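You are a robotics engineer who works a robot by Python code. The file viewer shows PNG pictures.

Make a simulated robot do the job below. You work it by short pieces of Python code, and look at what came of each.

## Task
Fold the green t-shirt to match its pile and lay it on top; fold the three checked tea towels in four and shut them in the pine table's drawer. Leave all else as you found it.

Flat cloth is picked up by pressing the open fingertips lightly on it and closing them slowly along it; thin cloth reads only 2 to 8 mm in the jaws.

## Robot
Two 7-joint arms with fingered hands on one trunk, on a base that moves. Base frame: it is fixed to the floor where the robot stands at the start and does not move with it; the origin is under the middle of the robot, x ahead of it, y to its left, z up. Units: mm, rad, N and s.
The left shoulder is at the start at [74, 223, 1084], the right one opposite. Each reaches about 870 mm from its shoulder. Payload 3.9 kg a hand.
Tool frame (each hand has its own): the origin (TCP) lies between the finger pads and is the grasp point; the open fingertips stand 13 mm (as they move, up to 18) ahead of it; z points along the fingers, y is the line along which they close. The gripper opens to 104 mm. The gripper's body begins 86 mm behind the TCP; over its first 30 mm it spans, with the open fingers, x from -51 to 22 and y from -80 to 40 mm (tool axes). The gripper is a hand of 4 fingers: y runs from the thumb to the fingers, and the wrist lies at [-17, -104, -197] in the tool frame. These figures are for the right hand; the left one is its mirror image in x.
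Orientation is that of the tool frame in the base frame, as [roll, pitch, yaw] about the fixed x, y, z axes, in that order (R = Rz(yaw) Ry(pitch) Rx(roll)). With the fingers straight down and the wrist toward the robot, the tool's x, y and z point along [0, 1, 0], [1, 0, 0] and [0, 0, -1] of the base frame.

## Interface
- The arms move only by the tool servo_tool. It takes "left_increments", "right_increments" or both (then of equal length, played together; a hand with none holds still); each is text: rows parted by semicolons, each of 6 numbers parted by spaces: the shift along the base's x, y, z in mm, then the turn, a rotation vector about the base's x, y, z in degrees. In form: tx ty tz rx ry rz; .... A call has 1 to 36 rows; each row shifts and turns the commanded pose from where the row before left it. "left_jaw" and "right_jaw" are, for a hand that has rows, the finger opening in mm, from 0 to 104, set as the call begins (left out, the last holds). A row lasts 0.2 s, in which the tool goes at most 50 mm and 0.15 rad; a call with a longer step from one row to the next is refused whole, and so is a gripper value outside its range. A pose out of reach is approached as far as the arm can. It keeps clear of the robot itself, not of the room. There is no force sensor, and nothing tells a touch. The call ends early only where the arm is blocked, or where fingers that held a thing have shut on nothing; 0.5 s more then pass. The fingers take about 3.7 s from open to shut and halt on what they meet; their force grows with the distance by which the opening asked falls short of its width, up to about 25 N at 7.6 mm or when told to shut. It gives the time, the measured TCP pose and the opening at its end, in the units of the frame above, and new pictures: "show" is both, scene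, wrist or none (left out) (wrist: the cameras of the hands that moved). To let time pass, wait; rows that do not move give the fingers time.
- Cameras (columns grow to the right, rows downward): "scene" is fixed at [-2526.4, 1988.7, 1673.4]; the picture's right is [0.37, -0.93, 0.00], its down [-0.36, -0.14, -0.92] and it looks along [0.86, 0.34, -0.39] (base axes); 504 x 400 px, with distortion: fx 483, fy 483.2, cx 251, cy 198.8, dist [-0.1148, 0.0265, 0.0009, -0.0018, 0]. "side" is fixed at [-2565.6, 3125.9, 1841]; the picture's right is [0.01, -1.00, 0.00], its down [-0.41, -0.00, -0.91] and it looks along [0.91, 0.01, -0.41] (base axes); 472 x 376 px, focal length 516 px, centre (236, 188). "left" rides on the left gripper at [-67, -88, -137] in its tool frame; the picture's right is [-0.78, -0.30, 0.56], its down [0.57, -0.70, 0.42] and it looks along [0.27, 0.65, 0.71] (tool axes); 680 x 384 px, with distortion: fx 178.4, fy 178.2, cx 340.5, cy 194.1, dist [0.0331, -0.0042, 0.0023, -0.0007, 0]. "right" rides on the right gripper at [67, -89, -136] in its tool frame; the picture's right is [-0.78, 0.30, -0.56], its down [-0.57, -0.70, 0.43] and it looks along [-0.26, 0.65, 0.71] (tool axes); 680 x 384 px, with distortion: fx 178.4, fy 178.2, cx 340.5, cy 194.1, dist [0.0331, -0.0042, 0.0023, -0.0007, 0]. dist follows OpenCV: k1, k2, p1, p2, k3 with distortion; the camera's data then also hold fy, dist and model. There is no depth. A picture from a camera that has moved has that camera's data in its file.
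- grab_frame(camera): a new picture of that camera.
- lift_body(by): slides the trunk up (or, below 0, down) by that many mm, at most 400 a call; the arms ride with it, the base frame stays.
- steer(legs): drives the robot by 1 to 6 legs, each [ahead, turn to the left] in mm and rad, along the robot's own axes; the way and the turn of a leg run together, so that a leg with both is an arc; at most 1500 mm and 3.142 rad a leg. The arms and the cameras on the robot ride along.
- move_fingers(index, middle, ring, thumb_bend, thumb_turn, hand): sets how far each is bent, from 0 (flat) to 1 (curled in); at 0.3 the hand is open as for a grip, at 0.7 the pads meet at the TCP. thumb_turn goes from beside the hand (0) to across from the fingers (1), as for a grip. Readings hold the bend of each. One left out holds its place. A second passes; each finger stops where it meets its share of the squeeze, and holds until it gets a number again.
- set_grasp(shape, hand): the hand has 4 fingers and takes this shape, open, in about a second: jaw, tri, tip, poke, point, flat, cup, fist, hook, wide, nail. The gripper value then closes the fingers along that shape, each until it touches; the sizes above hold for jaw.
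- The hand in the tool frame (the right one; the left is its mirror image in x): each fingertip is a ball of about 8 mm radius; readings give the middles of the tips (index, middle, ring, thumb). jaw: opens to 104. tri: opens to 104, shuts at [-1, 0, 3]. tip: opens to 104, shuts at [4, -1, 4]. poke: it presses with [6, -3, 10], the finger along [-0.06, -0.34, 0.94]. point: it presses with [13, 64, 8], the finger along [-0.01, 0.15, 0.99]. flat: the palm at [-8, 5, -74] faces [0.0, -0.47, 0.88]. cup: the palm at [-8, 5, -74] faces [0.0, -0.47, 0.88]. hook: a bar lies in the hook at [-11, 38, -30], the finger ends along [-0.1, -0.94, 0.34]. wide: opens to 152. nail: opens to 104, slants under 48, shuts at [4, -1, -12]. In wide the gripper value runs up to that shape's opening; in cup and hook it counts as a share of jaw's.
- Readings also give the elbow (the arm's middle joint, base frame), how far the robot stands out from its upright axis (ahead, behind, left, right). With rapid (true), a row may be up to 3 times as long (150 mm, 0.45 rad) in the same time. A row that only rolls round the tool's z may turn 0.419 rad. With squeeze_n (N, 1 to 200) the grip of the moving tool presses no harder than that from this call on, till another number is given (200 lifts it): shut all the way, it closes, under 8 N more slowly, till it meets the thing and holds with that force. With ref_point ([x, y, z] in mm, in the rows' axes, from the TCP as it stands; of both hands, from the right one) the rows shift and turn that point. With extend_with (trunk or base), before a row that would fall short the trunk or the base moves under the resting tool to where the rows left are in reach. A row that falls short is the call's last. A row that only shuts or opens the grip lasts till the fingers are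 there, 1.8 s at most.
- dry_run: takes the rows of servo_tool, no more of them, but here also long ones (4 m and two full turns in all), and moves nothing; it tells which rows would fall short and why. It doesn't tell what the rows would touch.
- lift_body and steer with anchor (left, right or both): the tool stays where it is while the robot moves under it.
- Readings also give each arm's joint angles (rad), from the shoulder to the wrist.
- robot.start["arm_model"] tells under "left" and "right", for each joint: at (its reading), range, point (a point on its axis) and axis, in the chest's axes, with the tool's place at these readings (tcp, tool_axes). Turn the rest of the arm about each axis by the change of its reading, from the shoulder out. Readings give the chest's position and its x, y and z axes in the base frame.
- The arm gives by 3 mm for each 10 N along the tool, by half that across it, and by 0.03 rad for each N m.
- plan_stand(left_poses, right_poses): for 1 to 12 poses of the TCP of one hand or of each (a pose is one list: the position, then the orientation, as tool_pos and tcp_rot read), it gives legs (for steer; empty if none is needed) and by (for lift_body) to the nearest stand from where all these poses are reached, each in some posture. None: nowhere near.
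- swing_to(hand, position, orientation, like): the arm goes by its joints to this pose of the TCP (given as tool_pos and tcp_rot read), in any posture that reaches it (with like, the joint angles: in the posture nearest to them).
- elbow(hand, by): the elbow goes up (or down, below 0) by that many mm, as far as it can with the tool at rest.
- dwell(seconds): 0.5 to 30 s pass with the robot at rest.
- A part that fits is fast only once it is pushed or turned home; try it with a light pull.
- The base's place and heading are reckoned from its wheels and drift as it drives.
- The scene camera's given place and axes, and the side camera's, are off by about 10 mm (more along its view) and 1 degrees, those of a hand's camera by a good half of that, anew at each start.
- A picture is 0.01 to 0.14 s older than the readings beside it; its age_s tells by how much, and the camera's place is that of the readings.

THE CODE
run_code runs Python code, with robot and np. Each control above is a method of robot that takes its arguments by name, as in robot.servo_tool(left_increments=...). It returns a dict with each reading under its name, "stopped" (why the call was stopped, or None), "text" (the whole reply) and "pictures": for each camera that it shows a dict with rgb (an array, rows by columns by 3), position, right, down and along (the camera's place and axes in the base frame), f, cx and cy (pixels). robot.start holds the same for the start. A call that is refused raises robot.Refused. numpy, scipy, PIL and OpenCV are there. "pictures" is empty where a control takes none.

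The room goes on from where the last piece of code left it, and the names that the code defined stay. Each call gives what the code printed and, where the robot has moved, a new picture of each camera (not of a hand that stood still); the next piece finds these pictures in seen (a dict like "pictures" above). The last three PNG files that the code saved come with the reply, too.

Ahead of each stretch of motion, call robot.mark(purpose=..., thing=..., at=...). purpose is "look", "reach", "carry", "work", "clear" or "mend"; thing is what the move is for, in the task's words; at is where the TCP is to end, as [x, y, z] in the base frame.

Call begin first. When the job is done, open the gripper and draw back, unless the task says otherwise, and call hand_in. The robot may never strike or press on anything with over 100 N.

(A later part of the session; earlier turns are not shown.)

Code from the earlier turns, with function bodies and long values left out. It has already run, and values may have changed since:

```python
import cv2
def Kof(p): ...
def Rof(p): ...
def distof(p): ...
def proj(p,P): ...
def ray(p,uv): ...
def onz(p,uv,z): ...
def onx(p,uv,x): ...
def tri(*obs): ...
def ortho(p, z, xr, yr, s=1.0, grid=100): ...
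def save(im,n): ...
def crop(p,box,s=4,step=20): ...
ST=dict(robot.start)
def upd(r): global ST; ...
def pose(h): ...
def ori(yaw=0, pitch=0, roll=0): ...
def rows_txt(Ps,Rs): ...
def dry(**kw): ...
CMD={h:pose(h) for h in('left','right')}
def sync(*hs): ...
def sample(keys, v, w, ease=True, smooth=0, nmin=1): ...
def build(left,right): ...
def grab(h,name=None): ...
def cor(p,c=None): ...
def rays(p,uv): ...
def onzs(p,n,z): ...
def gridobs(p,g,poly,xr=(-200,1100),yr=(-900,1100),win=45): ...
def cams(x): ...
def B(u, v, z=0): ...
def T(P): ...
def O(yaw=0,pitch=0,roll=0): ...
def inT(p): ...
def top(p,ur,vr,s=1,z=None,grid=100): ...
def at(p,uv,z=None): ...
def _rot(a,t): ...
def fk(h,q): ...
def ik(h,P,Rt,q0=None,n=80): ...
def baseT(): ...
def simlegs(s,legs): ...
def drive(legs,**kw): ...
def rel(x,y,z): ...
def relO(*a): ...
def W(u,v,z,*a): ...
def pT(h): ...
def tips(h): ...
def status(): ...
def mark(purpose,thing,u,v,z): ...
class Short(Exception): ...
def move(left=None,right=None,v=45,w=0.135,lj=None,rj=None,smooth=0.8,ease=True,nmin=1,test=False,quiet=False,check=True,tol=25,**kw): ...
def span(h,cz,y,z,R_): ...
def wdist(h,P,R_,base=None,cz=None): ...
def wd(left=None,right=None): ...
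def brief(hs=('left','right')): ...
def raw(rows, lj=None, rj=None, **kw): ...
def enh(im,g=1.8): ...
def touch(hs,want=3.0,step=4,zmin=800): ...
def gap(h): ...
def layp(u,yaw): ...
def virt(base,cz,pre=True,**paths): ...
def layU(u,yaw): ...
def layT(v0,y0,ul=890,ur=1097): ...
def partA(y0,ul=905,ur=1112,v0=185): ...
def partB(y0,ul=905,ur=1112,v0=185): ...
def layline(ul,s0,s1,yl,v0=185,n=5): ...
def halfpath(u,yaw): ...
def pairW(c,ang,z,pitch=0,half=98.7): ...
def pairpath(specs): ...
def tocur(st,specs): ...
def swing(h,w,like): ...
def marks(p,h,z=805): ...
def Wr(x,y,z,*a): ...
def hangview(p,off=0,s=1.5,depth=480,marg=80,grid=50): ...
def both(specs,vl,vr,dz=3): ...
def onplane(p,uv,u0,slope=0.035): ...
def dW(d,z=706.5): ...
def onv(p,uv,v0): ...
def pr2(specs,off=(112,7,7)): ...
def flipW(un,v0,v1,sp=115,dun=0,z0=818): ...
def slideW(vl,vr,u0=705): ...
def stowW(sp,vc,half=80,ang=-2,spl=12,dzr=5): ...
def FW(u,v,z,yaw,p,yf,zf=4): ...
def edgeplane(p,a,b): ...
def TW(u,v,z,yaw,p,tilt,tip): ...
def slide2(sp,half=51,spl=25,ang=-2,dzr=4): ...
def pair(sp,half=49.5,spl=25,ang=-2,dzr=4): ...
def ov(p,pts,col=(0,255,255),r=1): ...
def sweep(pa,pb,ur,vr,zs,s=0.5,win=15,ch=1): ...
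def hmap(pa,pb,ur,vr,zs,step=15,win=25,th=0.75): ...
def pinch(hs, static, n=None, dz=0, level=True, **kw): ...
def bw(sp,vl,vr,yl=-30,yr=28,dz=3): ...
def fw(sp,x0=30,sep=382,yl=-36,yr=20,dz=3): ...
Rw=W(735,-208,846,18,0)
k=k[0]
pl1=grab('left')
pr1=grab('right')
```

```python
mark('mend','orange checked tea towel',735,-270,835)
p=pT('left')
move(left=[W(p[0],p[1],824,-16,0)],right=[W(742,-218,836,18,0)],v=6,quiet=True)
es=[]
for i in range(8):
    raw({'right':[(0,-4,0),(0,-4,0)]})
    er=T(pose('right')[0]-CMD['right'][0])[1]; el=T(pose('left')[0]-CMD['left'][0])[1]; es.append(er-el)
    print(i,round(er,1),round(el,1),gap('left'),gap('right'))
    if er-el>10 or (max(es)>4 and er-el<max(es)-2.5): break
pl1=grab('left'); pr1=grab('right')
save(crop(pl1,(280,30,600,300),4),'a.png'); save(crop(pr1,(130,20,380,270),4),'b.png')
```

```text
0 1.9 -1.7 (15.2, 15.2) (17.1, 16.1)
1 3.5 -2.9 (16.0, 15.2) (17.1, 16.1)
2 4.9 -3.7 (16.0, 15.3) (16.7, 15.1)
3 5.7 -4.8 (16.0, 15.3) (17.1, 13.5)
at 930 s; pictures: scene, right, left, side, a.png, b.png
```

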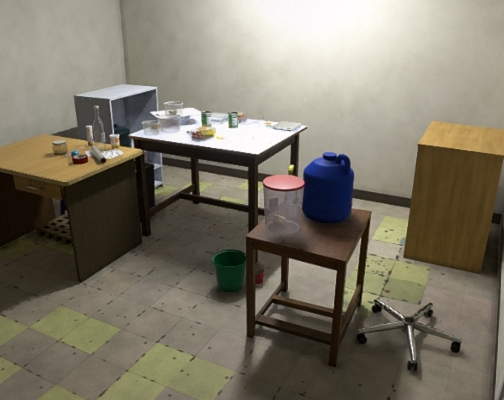

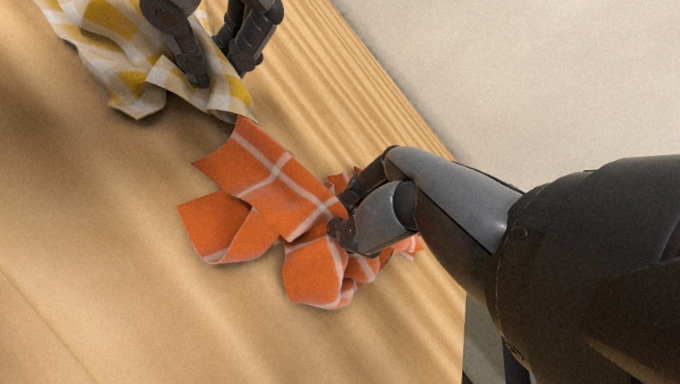

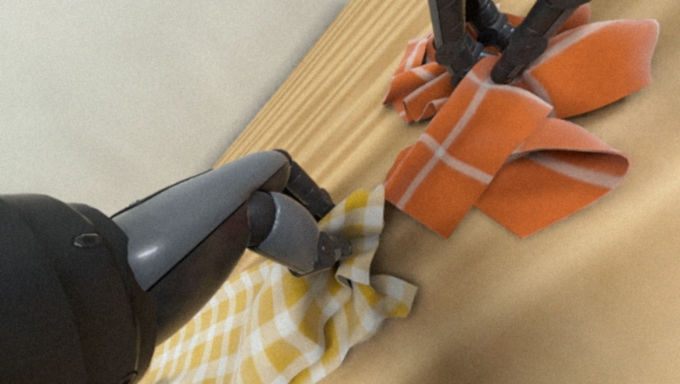

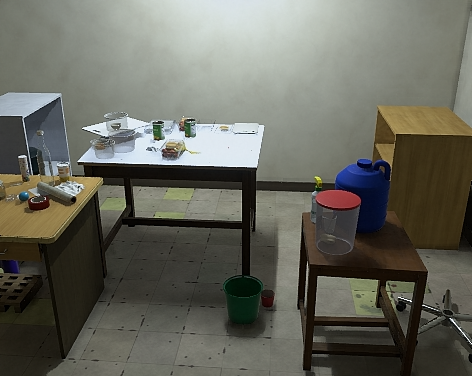

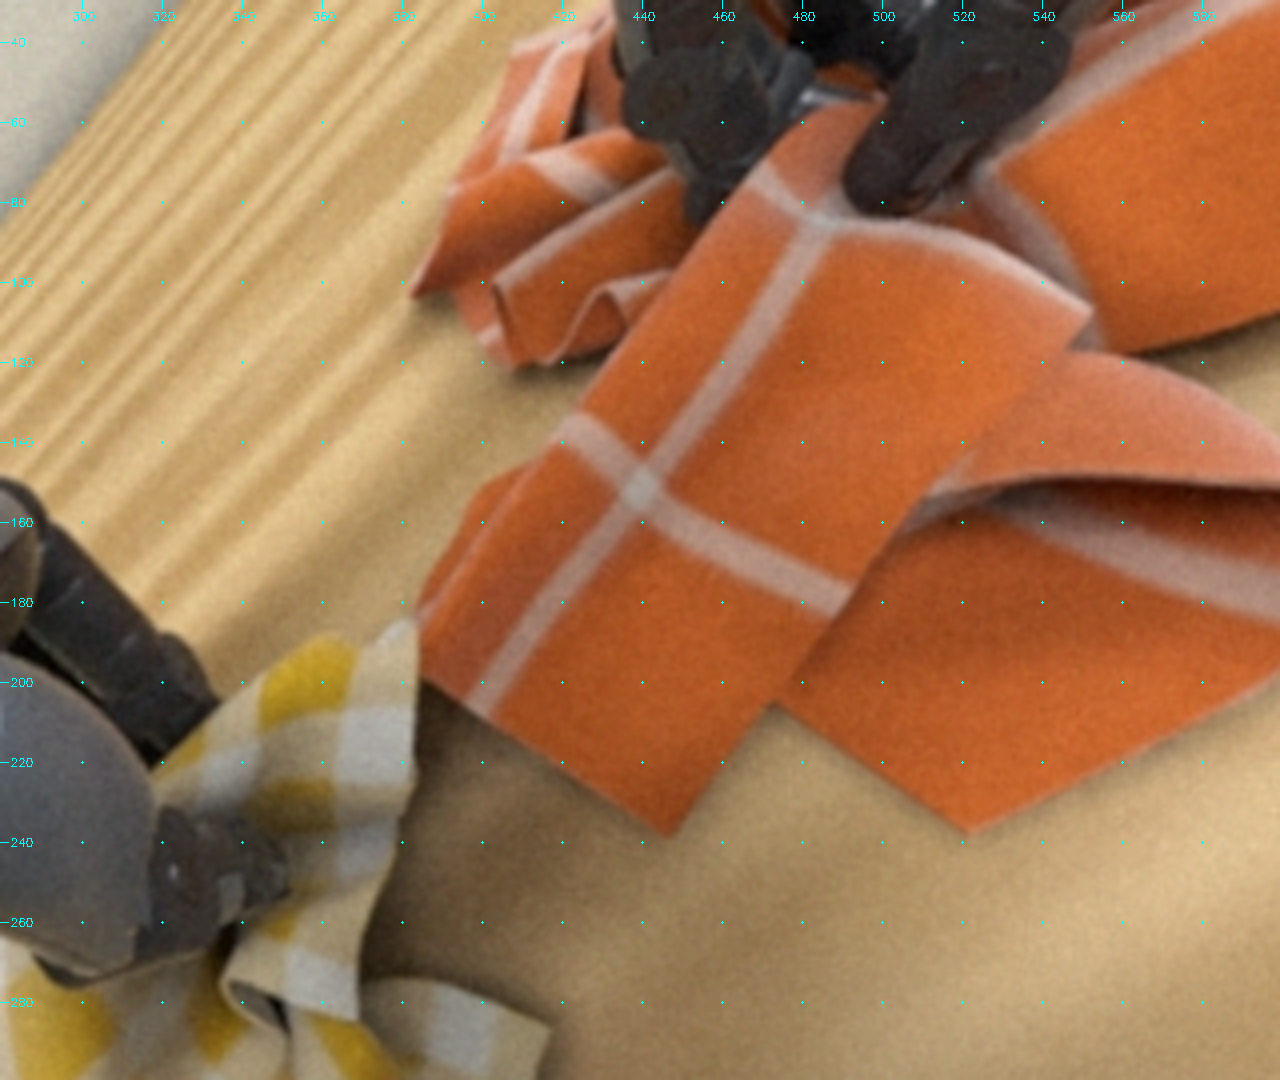

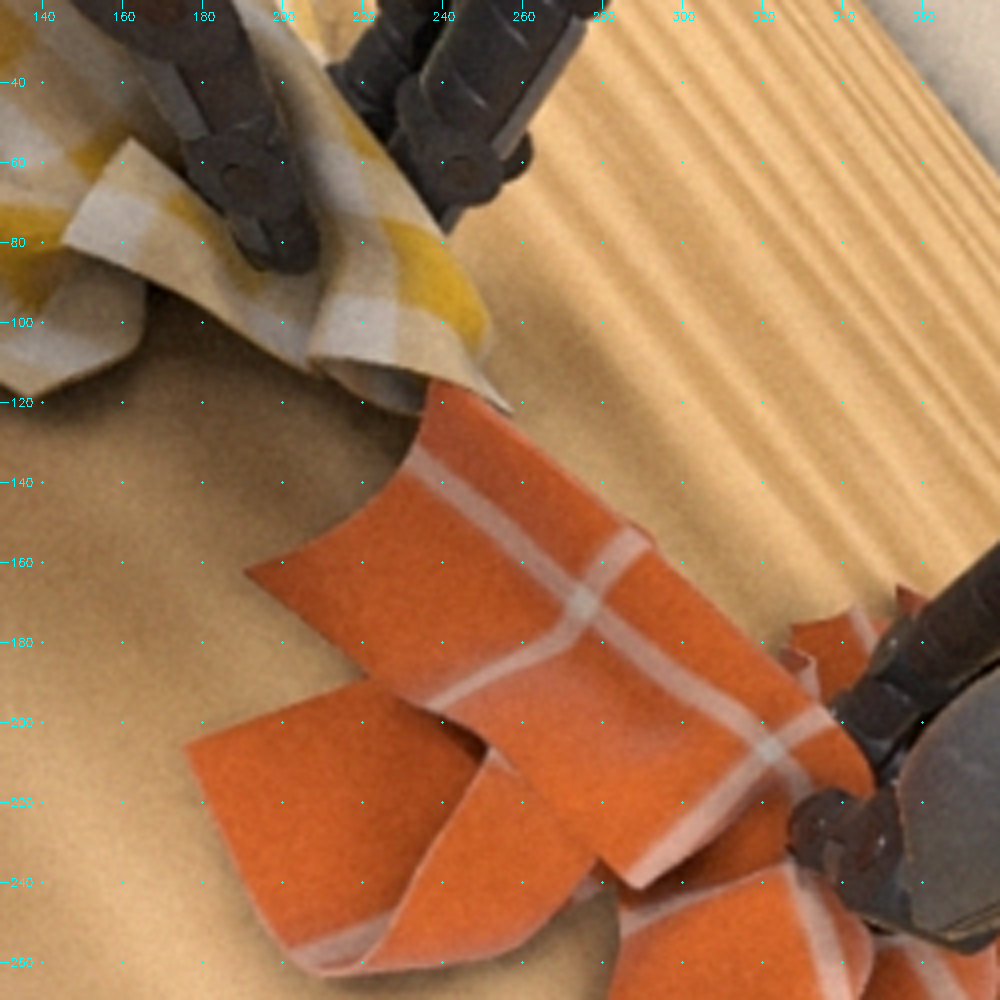

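```python
move(right=[W(745,-178,842,22,0)],v=16,quiet=True)
pl0=grab('left'); pr0=grab('right')
raw({'right':[(0,0,0),(-4,-95,8),(0,0,0)]},rapid=True); brief(); print(gap('left'),gap('right'))
pl1=grab('left'); pr1=grab('right')
save(np.hstack([crop(pl0,(300,120,480,300),4),crop(pr0,(200,80,380,260),4)]),'a.png'); save(crop(pl1,(280,0,600,300),4),'b.png'); save(crop(pr1,(100,0,380,270),4),'c.png')
```

```text
L cmd z 824.0 err [-2.1 -7.3  3.1] rot [-0.7  0.2 -0.4] w 0.0 tips [[-6.8, 2.3, 3.5], [10.9, 2.7, 3.6], [28.4, 0.4, 0.6], [-0.6, -13.7, 3.2]] [0.7, 0.71, 0.72, 0.66, 1.0]
R cmd z 850.0 err [-0.3  9.4 -0.9] rot [ 0.6 -0.   0.8] w 3.2 tips [[7.8, 16.5, 6.0], [-11.3, 10.2, 4.4], [-30.0, 2.8, 0.5], [7.6, -0.6, -1.3]] [0.62, 0.68, 0.71, 0.71, 0.99]
(16.0, 16.4) (17.1, 10.8)
at 933 s; pictures: scene, right, side, a.png, b.png, c.png
```

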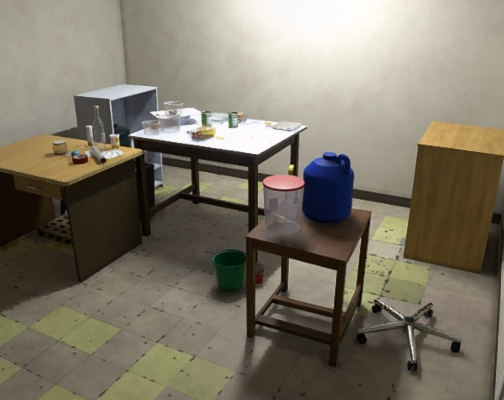

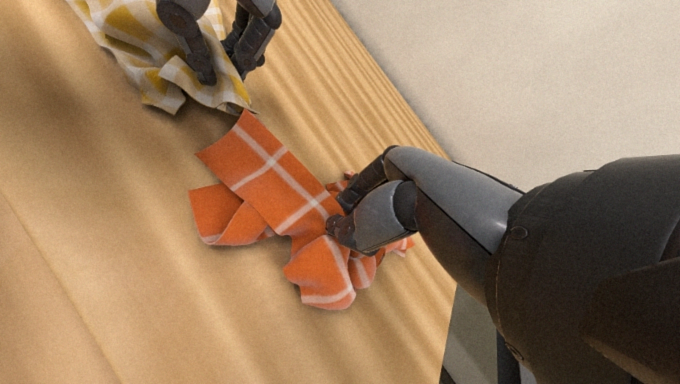

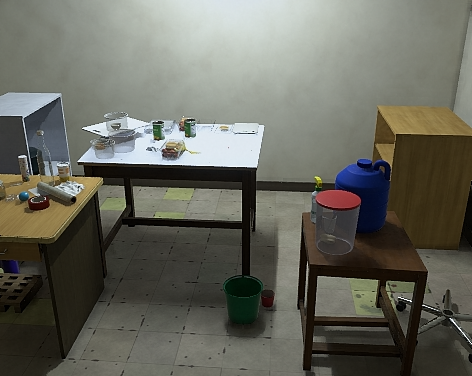

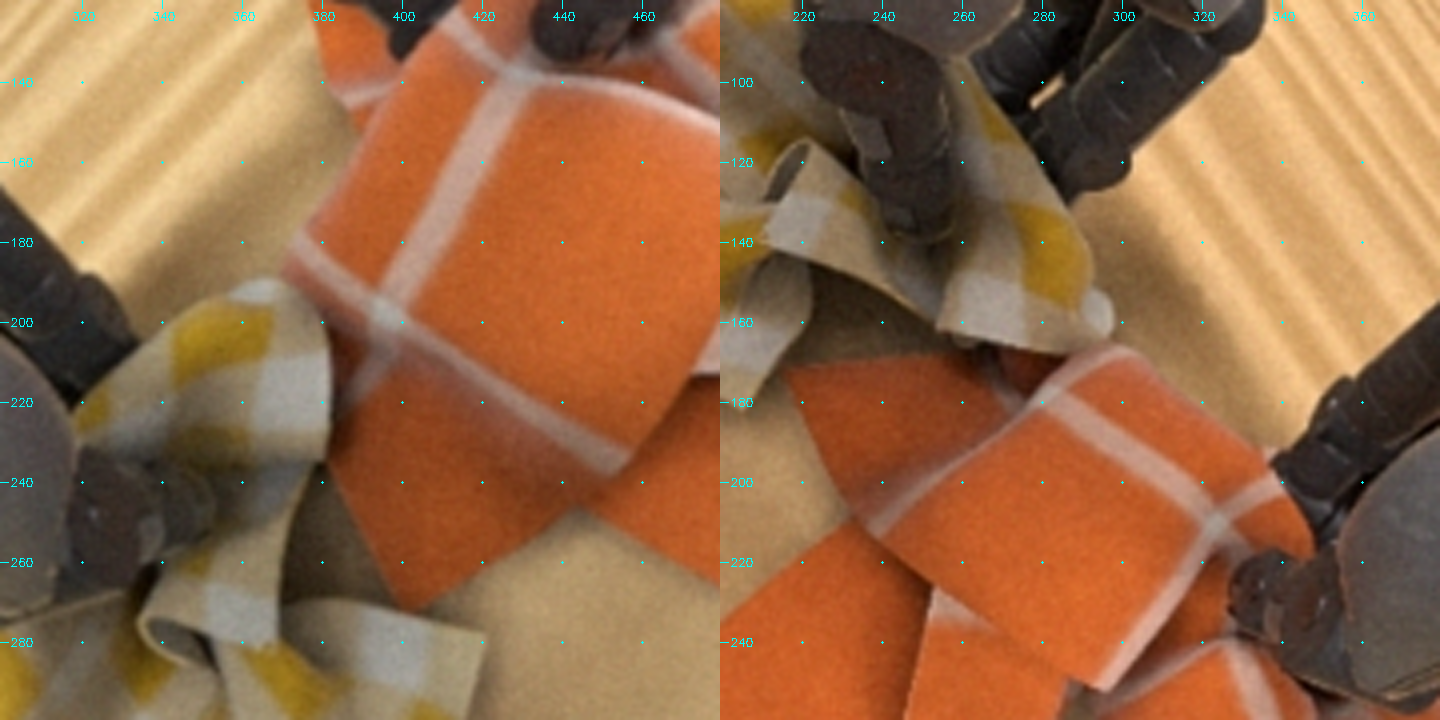

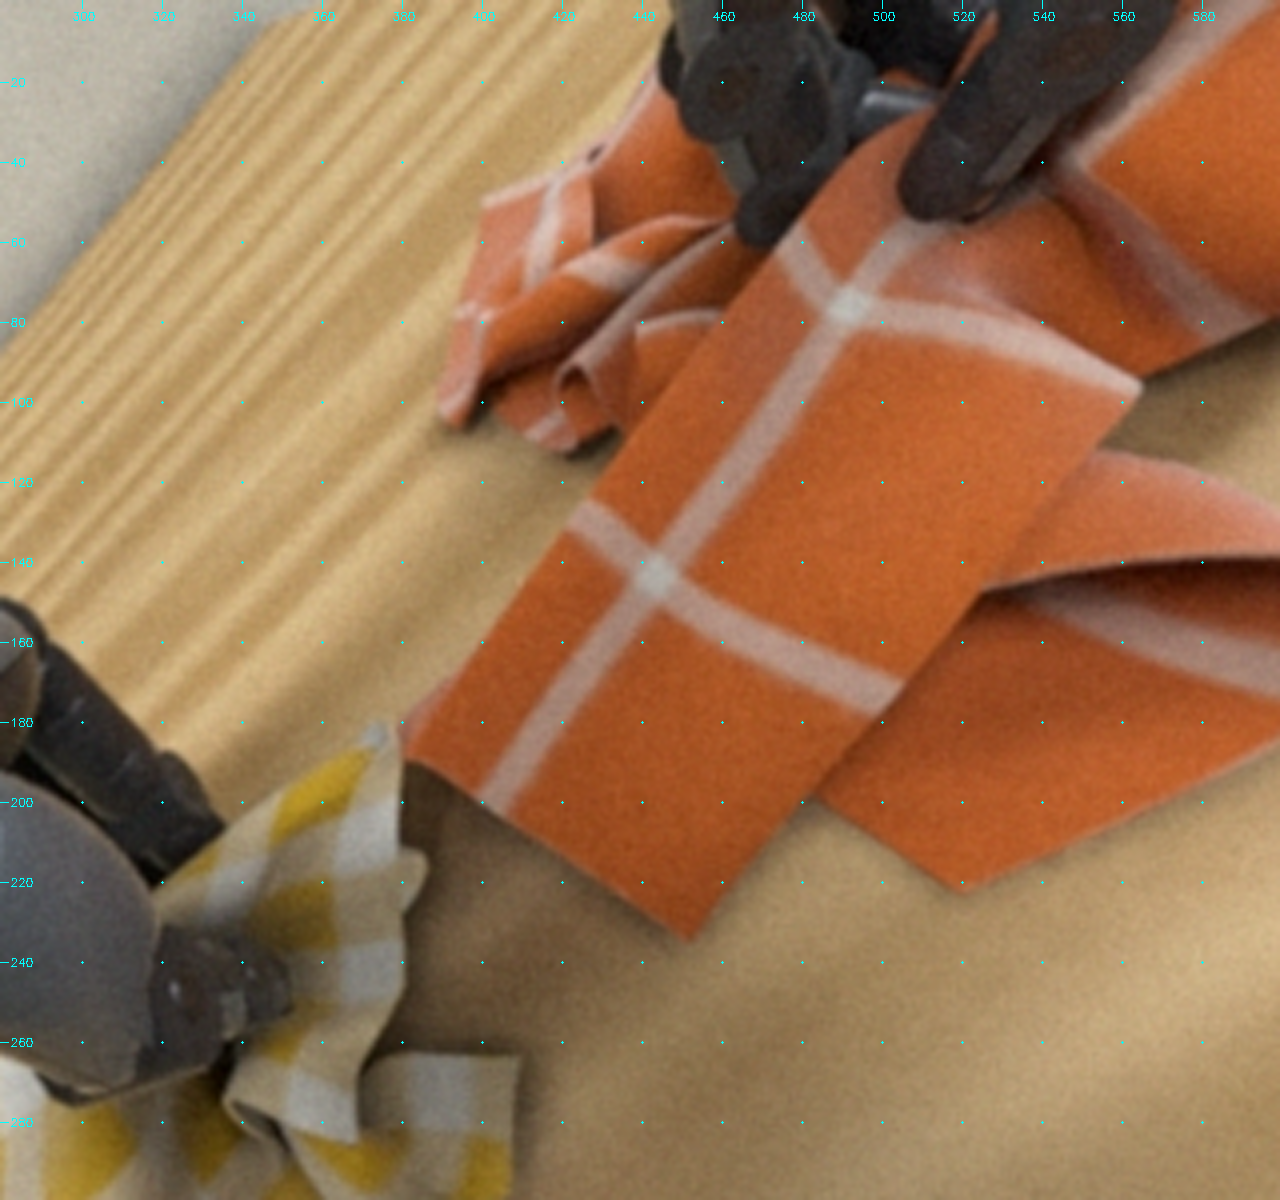

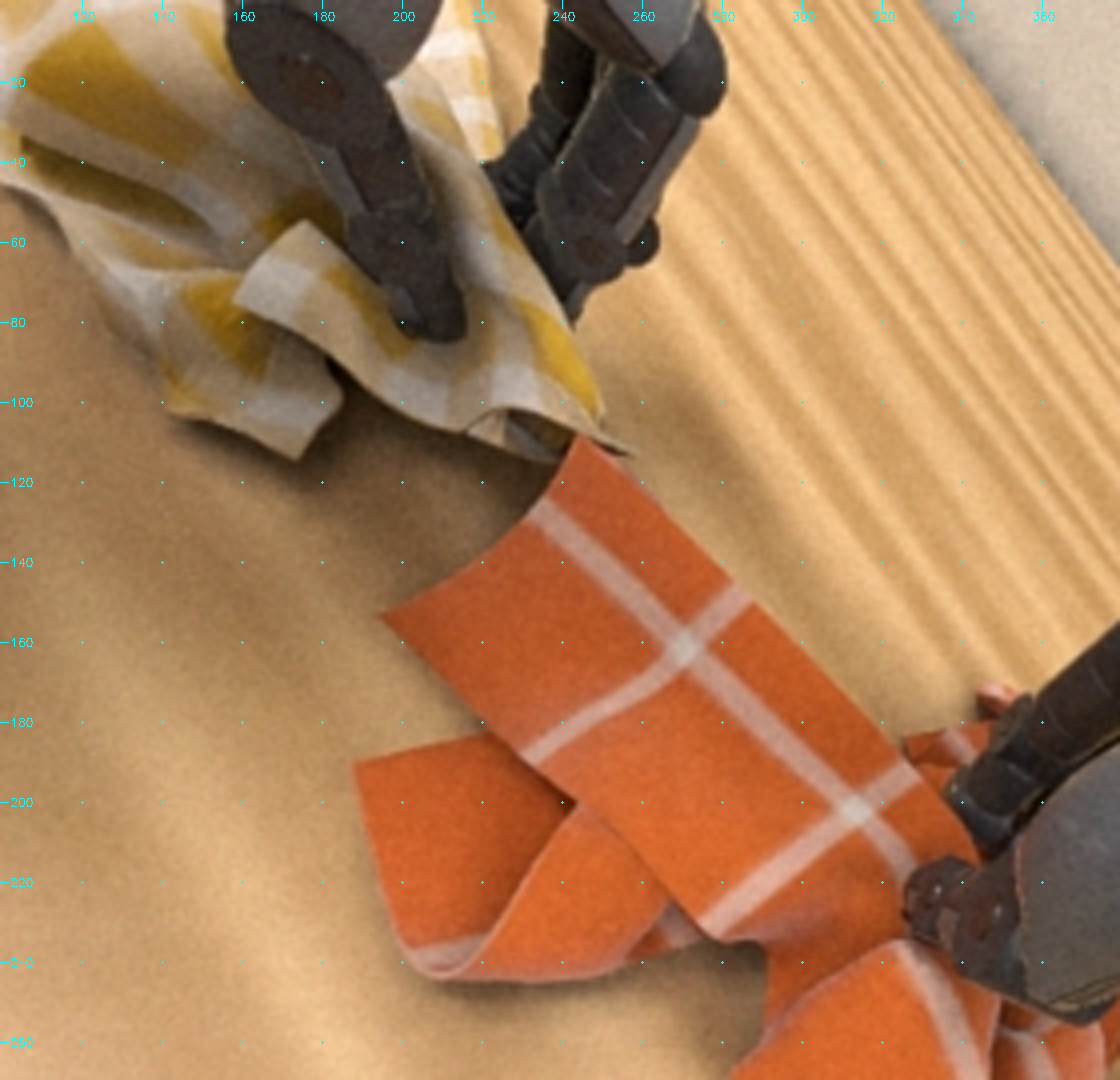

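```python
move(right=[W(742,-232,838,20,0)],v=12,quiet=True); brief()
p=pT('left')
raw({'left':[(0,0,0)]*6},lj=38)
move(left=[W(p[0]+3,p[1]-18,846,-18,0)],v=10,quiet=True)
pl1=grab('left'); pr1=grab('right')
save(crop(pl1,(300,130,460,290),7),'a.png'); save(crop(pr1,(180,60,340,220),7),'b.png'); print(pT('left'),pT('right'))
```

```text
L cmd z 824.0 err [-0.   0.5 -0.1] rot [ 0.1  0.2 -0. ] w 0.0 tips [[-6.8, 2.3, 3.5], [10.9, 2.7, 3.6], [28.4, 0.4, 0.6], [-0.6, -13.7, 3.2]] [0.7, 0.71, 0.72, 0.66, 1.0]
R cmd z 838.0 err [-0.4 -0.2  0. ] rot [-0.1  0.2  0.3] w 2.9 tips [[7.7, 15.0, 5.6], [-11.3, 10.2, 4.4], [-30.0, 2.8, 0.5], [5.6, -1.3, -0.1]] [0.62, 0.68, 0.71, 0.7, 0.99]
[755.6 -71.  846. ] [ 741.7 -232.   838. ]
at 939 s; pictures: scene, right, left, side, a.png, b.png
```

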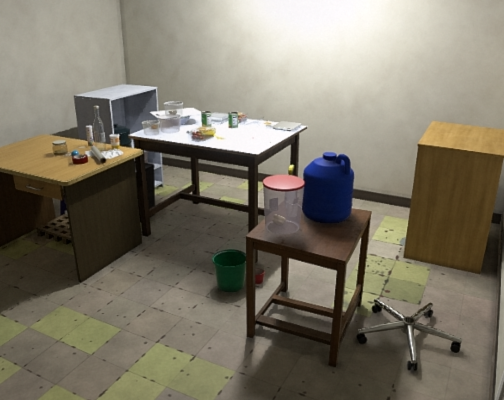

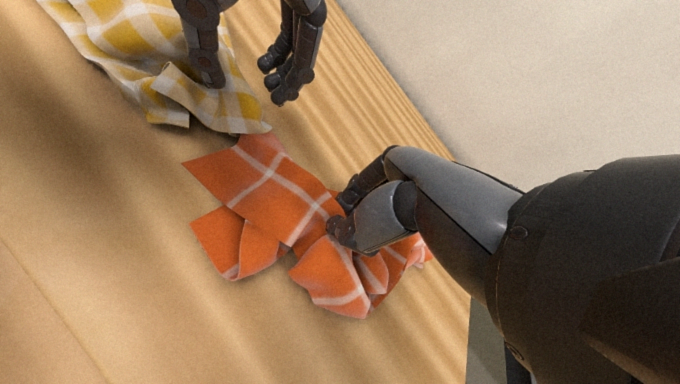

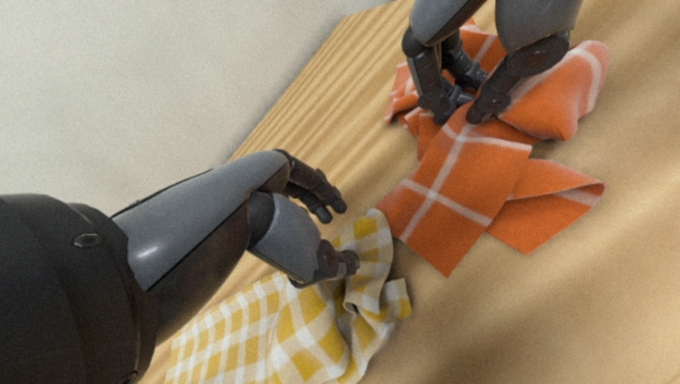

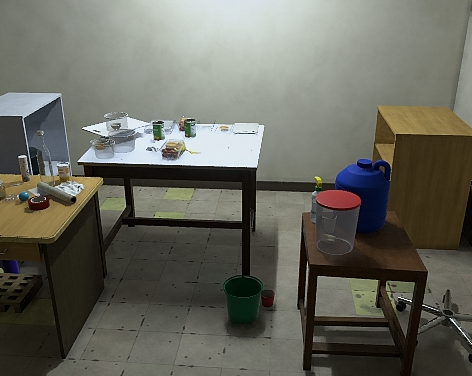

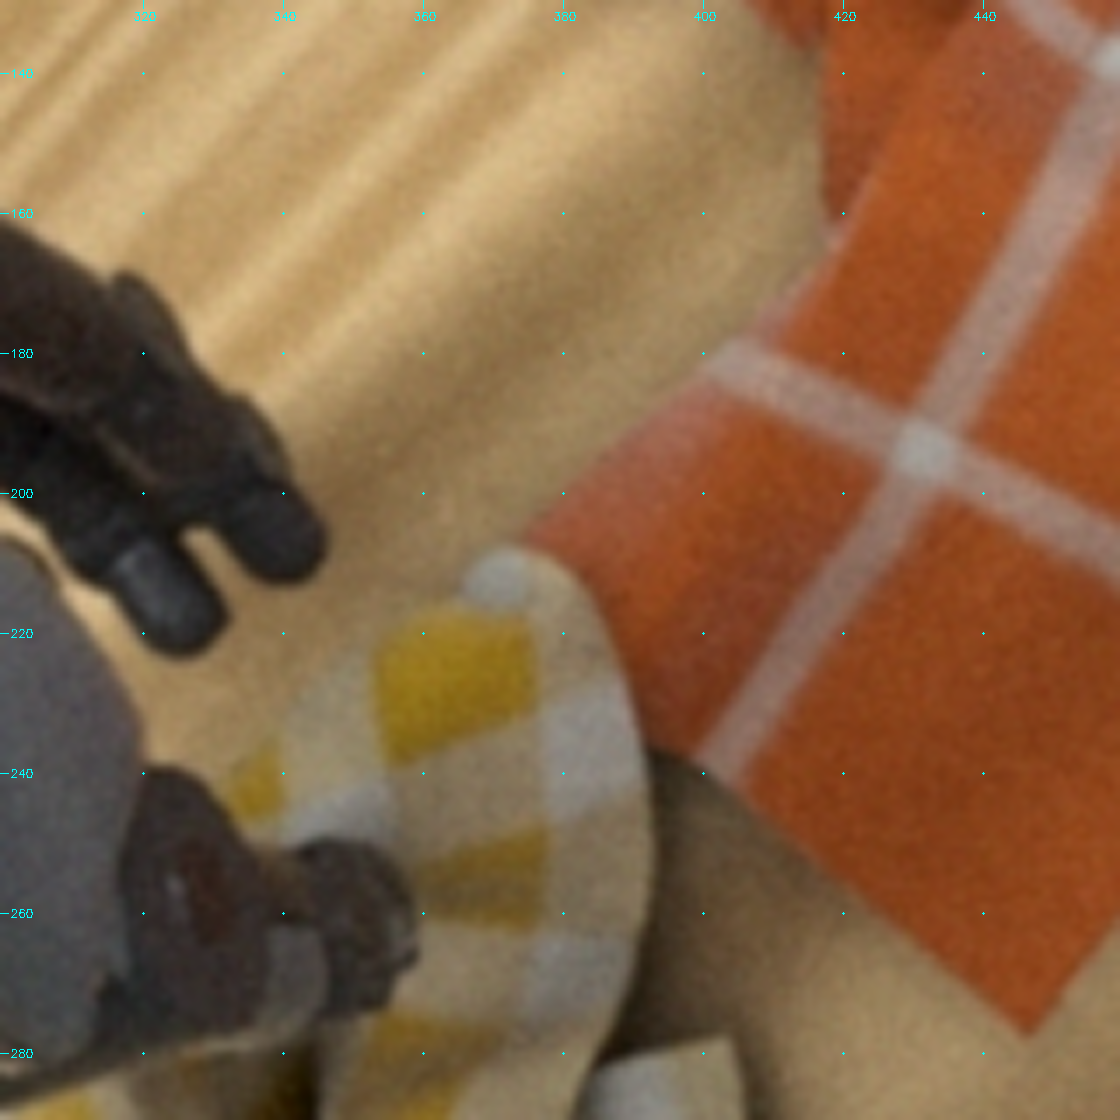

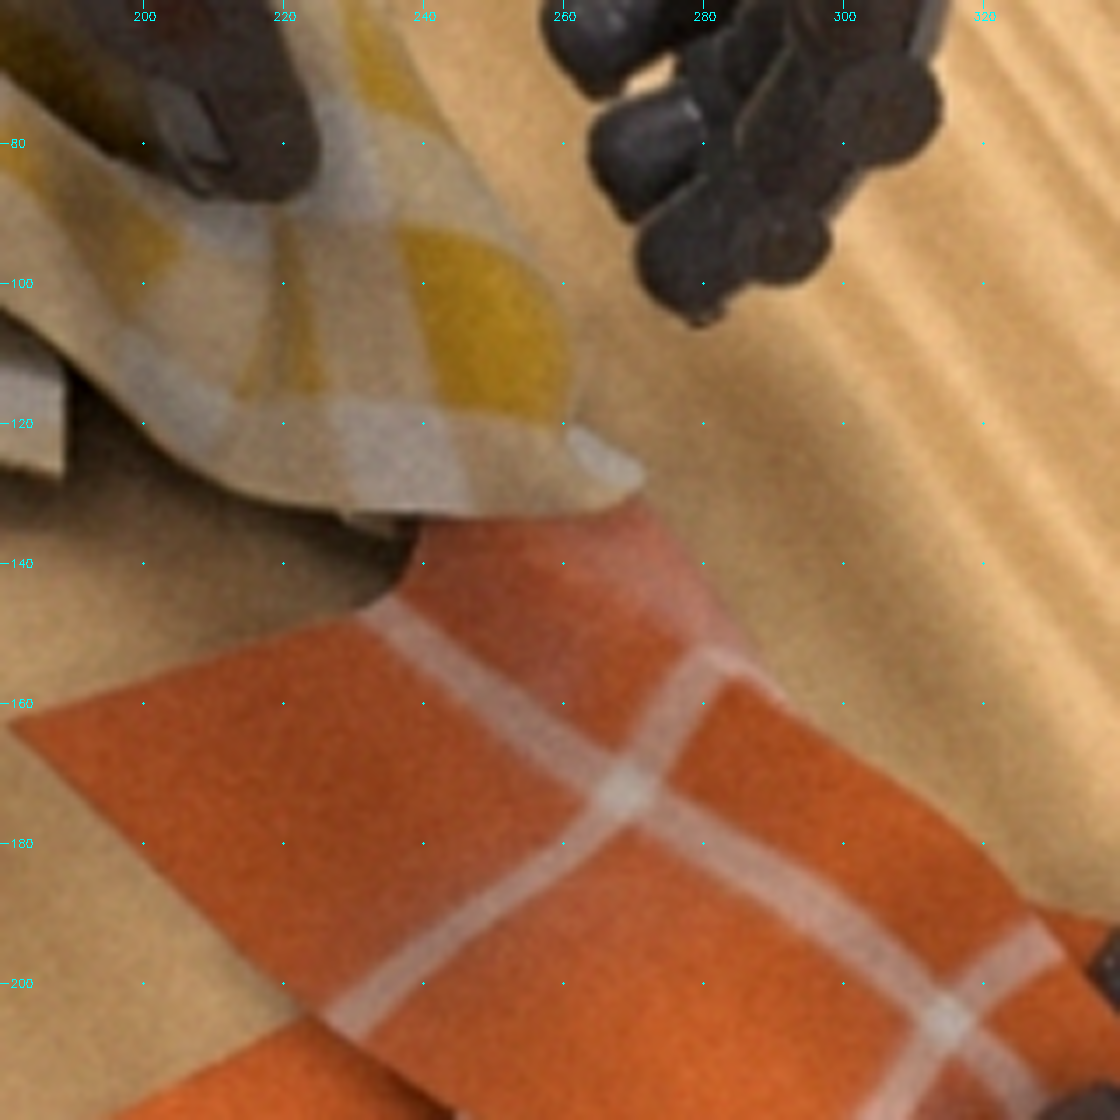

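```python
print(status())
pl=grab('left'); pr=grab('right')
save(pl['rgb'],'a_left.png') if False else None
```

```text
L T [755.6 -71.  846. ] err [-0.3  0.1  0. ] rerr 0.3 w 37.7 elb [487. 262. 945.] q [0.74, 0.26, -0.84, 1.62, 0.24, -1.44, 0.9]
   tips [[-8.9, 26.9, 4.6], [11.4, 27.1, 3.9], [31.6, 27.2, 0.2], [-0.2, -27.6, 2.7]]
R T [ 741.7 -232.   838. ] err [-0.3  0.   0. ] rerr 0.4 w 2.9 elb [ 318. -346.  938.] q [0.41, 0.65, -0.35, 1.82, 0.74, -1.27, 0.08]
   tips [[7.7, 15.0, 5.6], [-11.3, 10.2, 4.4], [-30.0, 2.8, 0.5], [5.6, -1.3, -0.1]]
t 938.8 baseT [160.1  58.6] -8.2 chest z 1140.4
None
at 939 s; pictures: none, as the robot has not moved
```

```python
save(cv2.resize(pl['rgb'],None,fx=2,fy=2,interpolation=cv2.INTER_CUBIC),'a.png')
save(cv2.resize(pr['rgb'],None,fx=2,fy=2,interpolation=cv2.INTER_CUBIC),'b.png')
save(top(pl,(600,950),(-420,420),1.5,z=808,grid=50),'c.png')
```

```text
at 939 s; pictures: a.png, b.png, c.png
```

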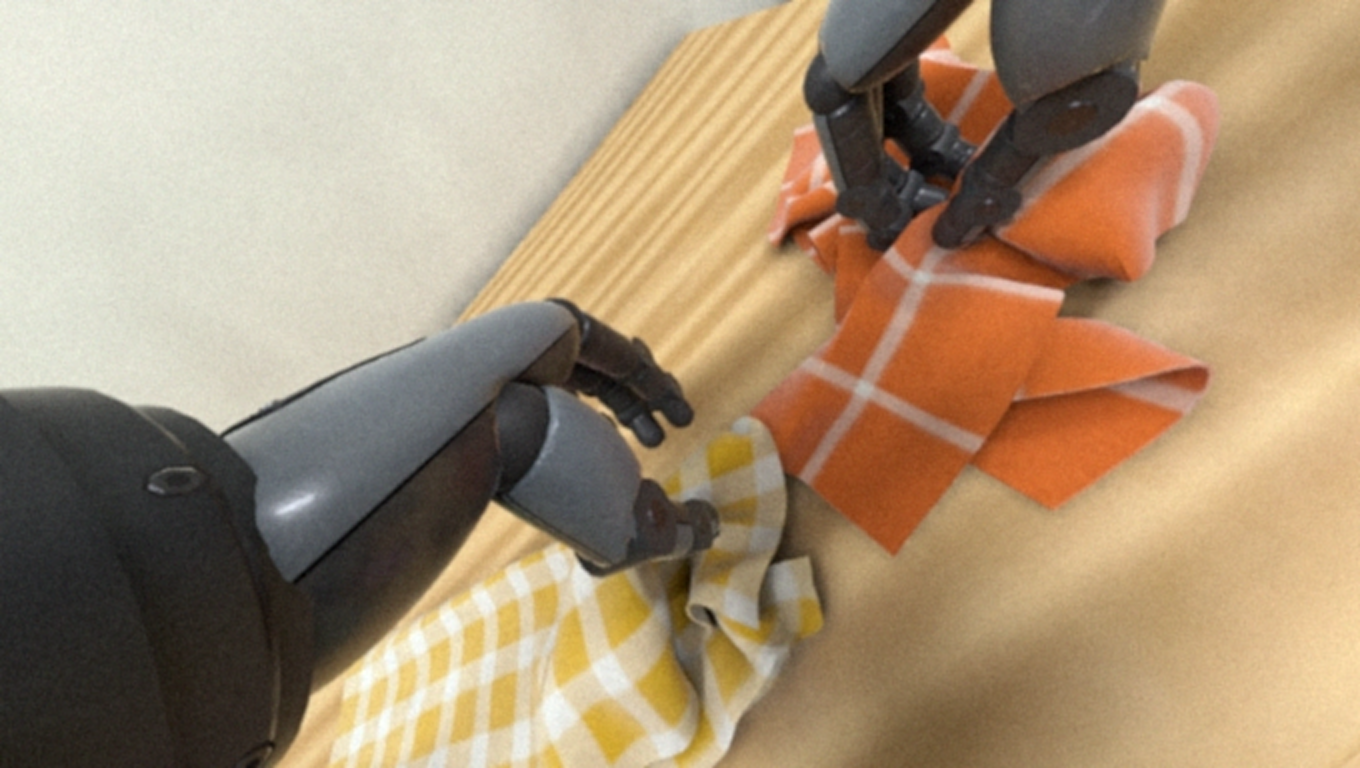

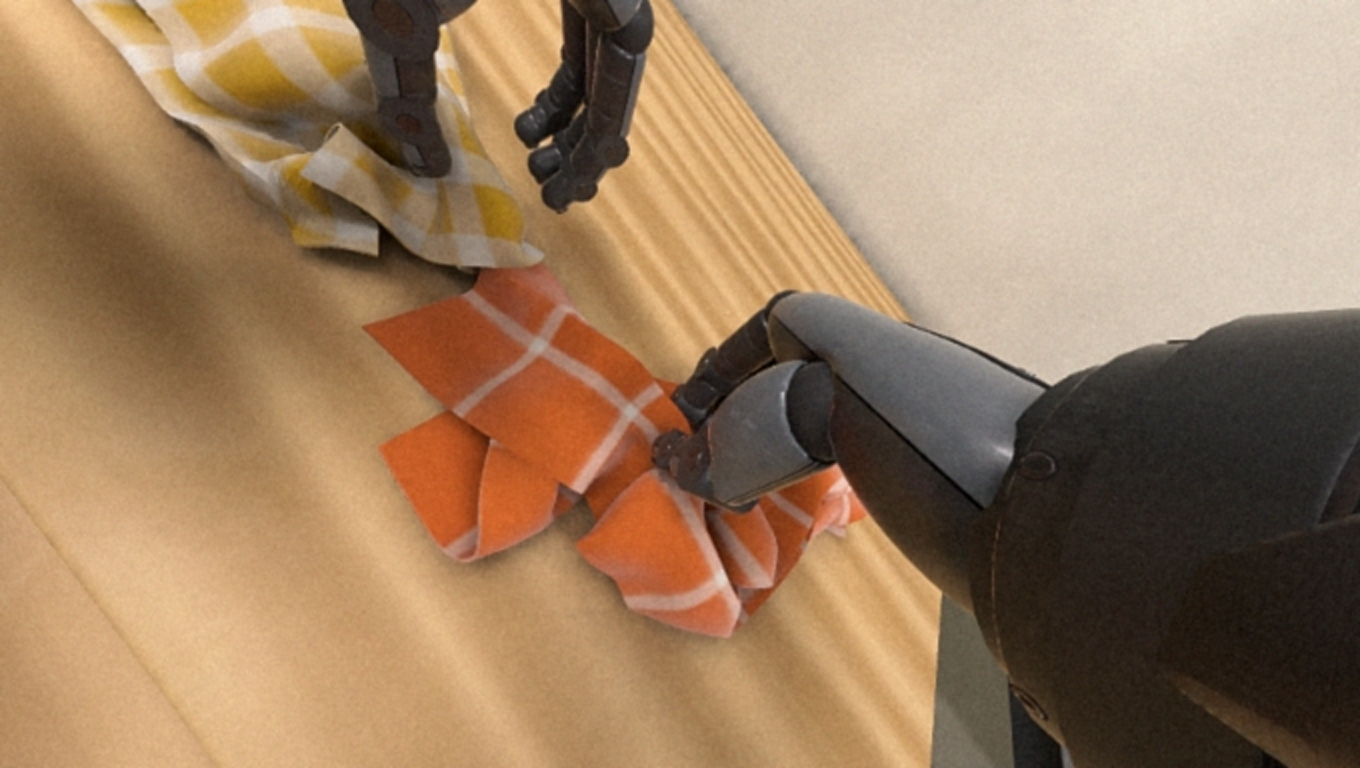

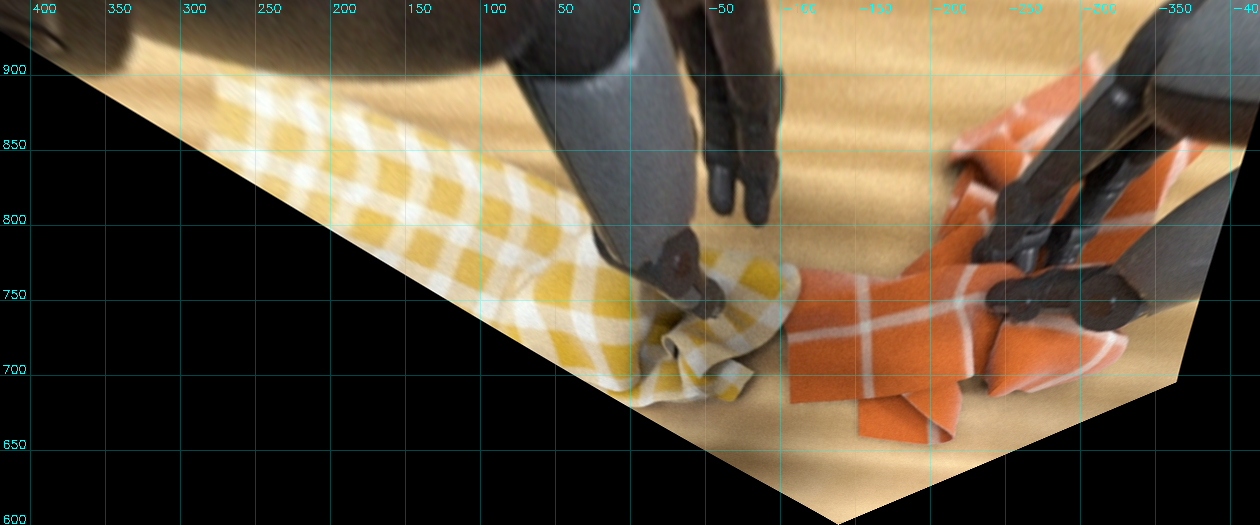

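```python
def avg(h,n=8):
    ps=[grab(h) for _ in range(n)]
    p=dict(ps[0]); p['rgb']=np.mean([q['rgb'].astype(float) for q in ps],0).astype(np.uint8); return p
pl=avg('left'); pr=avg('right')
def sharp(im,s=3,a=1.0):
    f=im.astype(float); return np.clip(f+(f-cv2.GaussianBlur(f,(0,0),s))*a,0,255).astype(np.uint8)
save(sharp(crop(pl,(330,180,460,300),9),8),'a.png')
save(sharp(crop(pr,(170,70,310,190),9),8),'b.png')
print(ST.get('time'), status())
```

```text
L T [755.6 -71.  846. ] err [-0.3  0.1  0. ] rerr 0.3 w 37.7 elb [487. 262. 945.] q [0.74, 0.26, -0.84, 1.62, 0.24, -1.44, 0.9]
   tips [[-8.9, 26.9, 4.6], [11.4, 27.1, 3.9], [31.6, 27.2, 0.2], [-0.2, -27.6, 2.7]]
R T [ 741.7 -232.   838. ] err [-0.3  0.   0. ] rerr 0.4 w 2.9 elb [ 318. -346.  938.] q [0.41, 0.65, -0.35, 1.82, 0.74, -1.27, 0.08]
   tips [[7.7, 15.0, 5.6], [-11.3, 10.2, 4.4], [-30.0, 2.8, 0.5], [5.6, -1.3, -0.1]]
t 938.8 baseT [160.1  58.6] -8.2 chest z 1140.4
None None
at 939 s; pictures: a.png, b.png
```

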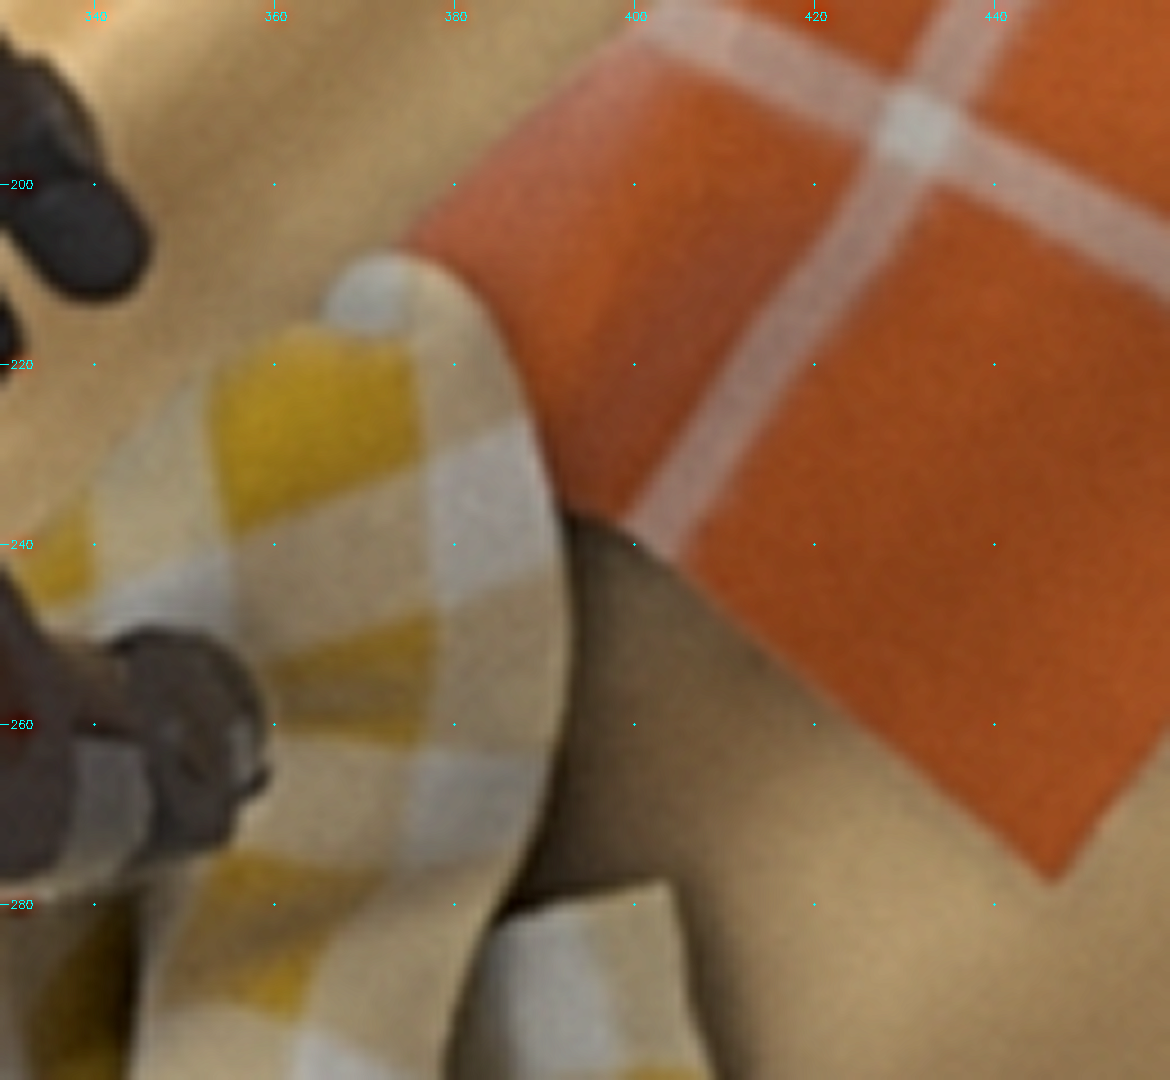

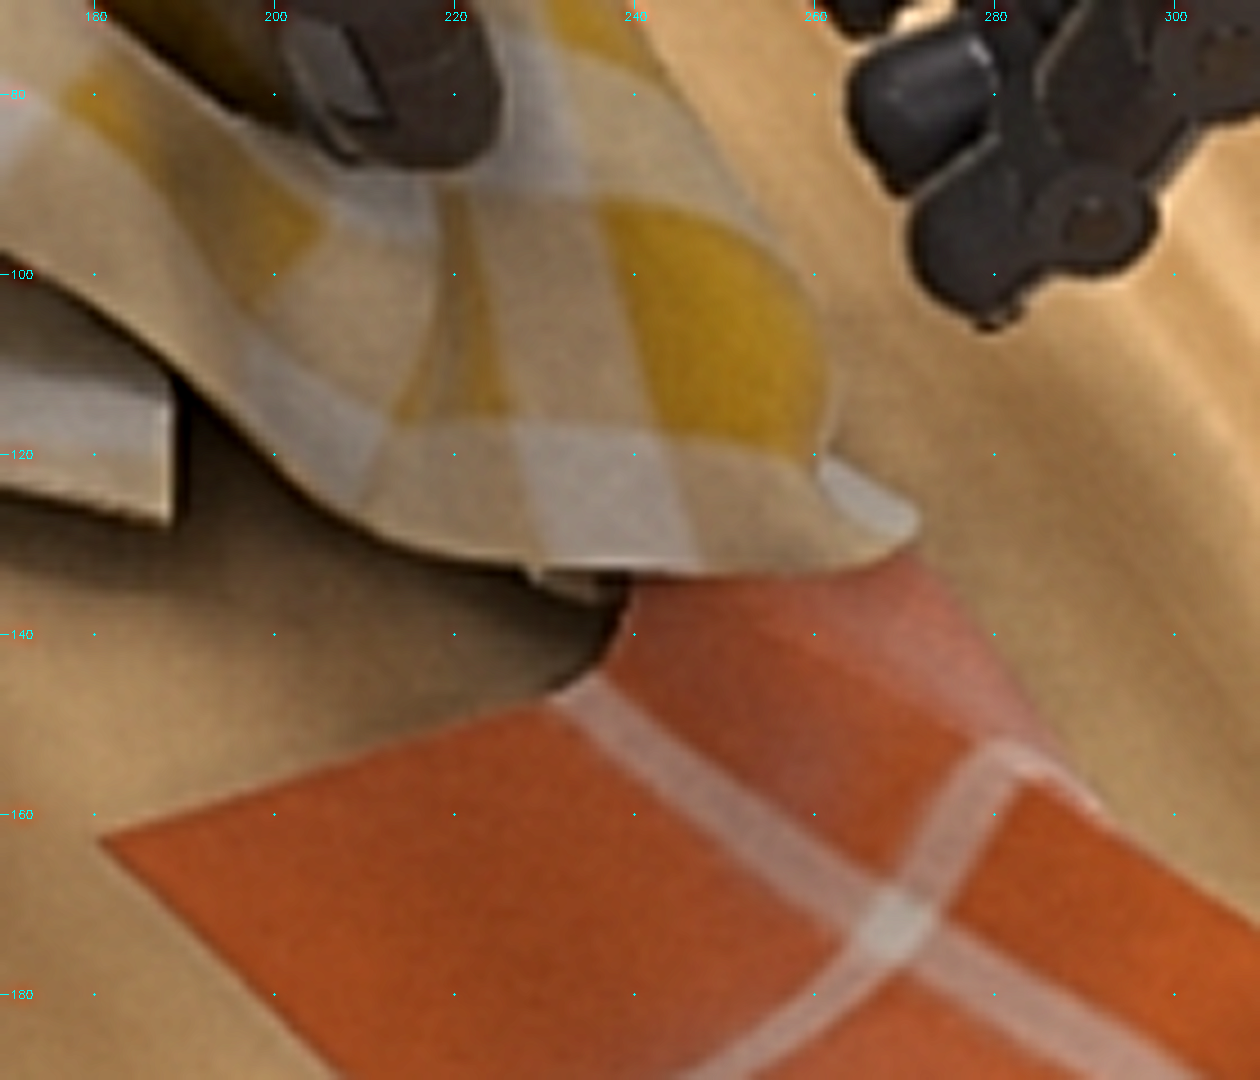

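```python
for a,b in [((366,216),(261,120)),((374,208),(271,128)),((446,278),(181,163)),((527,254),(190,222)),((404,278),(188,128))]:
    print(tri((inT(pl),a),(inT(pr),b)))
```

```text
(array([ 753.9, -100.2,  832.7]), array([0.8, 0.8]))
(array([ 755. , -111.5,  832.8]), array([0.9, 0.9]))
(array([ 681.2, -106.1,  806.6]), array([0.2, 0.2]))
(array([ 659.8, -153.2,  807.8]), array([0.3, 0.3]))
(array([699.3, -83.9, 817.2]), array([0.2, 0.2]))
at 939 s; pictures: none, as the robot has not moved
```

```python
mark('mend','yellow and orange tea towels caught on each other',752,-100,822)
move(left=[W(753,-98,848,-20,0),W(752,-99,821,-20,0)],lj=50,v=25,nmin=5,quiet=True)
pinch(['left'],None)
status()
pl=avg('left',4); pr=avg('right',4)
save(sharp(crop(pl,(300,150,460,300),6),6),'a.png')
save(sharp(crop(pr,(170,50,340,200),6),6),'b.png')
```

```text
L cmd z 821.0 err [0.1 0.2 0.8] rot [ 0.2 -0.2  0.3] w 0.0 tips [[-6.8, 3.7, 5.6], [12.0, 6.3, 5.1], [29.3, 1.0, 0.3], [0.9, -11.4, 3.5]] [0.68, 0.7, 0.72, 0.68, 1.0]
gap {'left': (15.1, 17.7)}
L T [752.1 -98.8 821.8] err [0.1 0.2 0.8] rerr 0.4 w 0.0 elb [487. 247. 945.] q [0.76, 0.21, -0.9, 1.52, 0.22, -1.36, 0.92]
   tips [[-6.8, 3.7, 5.6], [12.0, 6.3, 5.1], [29.3, 1.0, 0.3], [0.9, -11.4, 3.5]]
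R T [ 741.6 -231.7  838.1] err [-0.4  0.3  0.1] rerr 0.4 w 2.9 elb [ 318. -346.  938.] q [0.41, 0.65, -0.35, 1.82, 0.74, -1.27, 0.08]
   tips [[7.7, 15.0, 5.6], [-11.3, 10.2, 4.4], [-30.0, 2.8, 0.5], [5.6, -1.3, -0.1]]
t 944.6 baseT [160.1  58.6] -8.2 chest z 1140.3
at 945 s; pictures: scene, left, side, a.png, b.png
```

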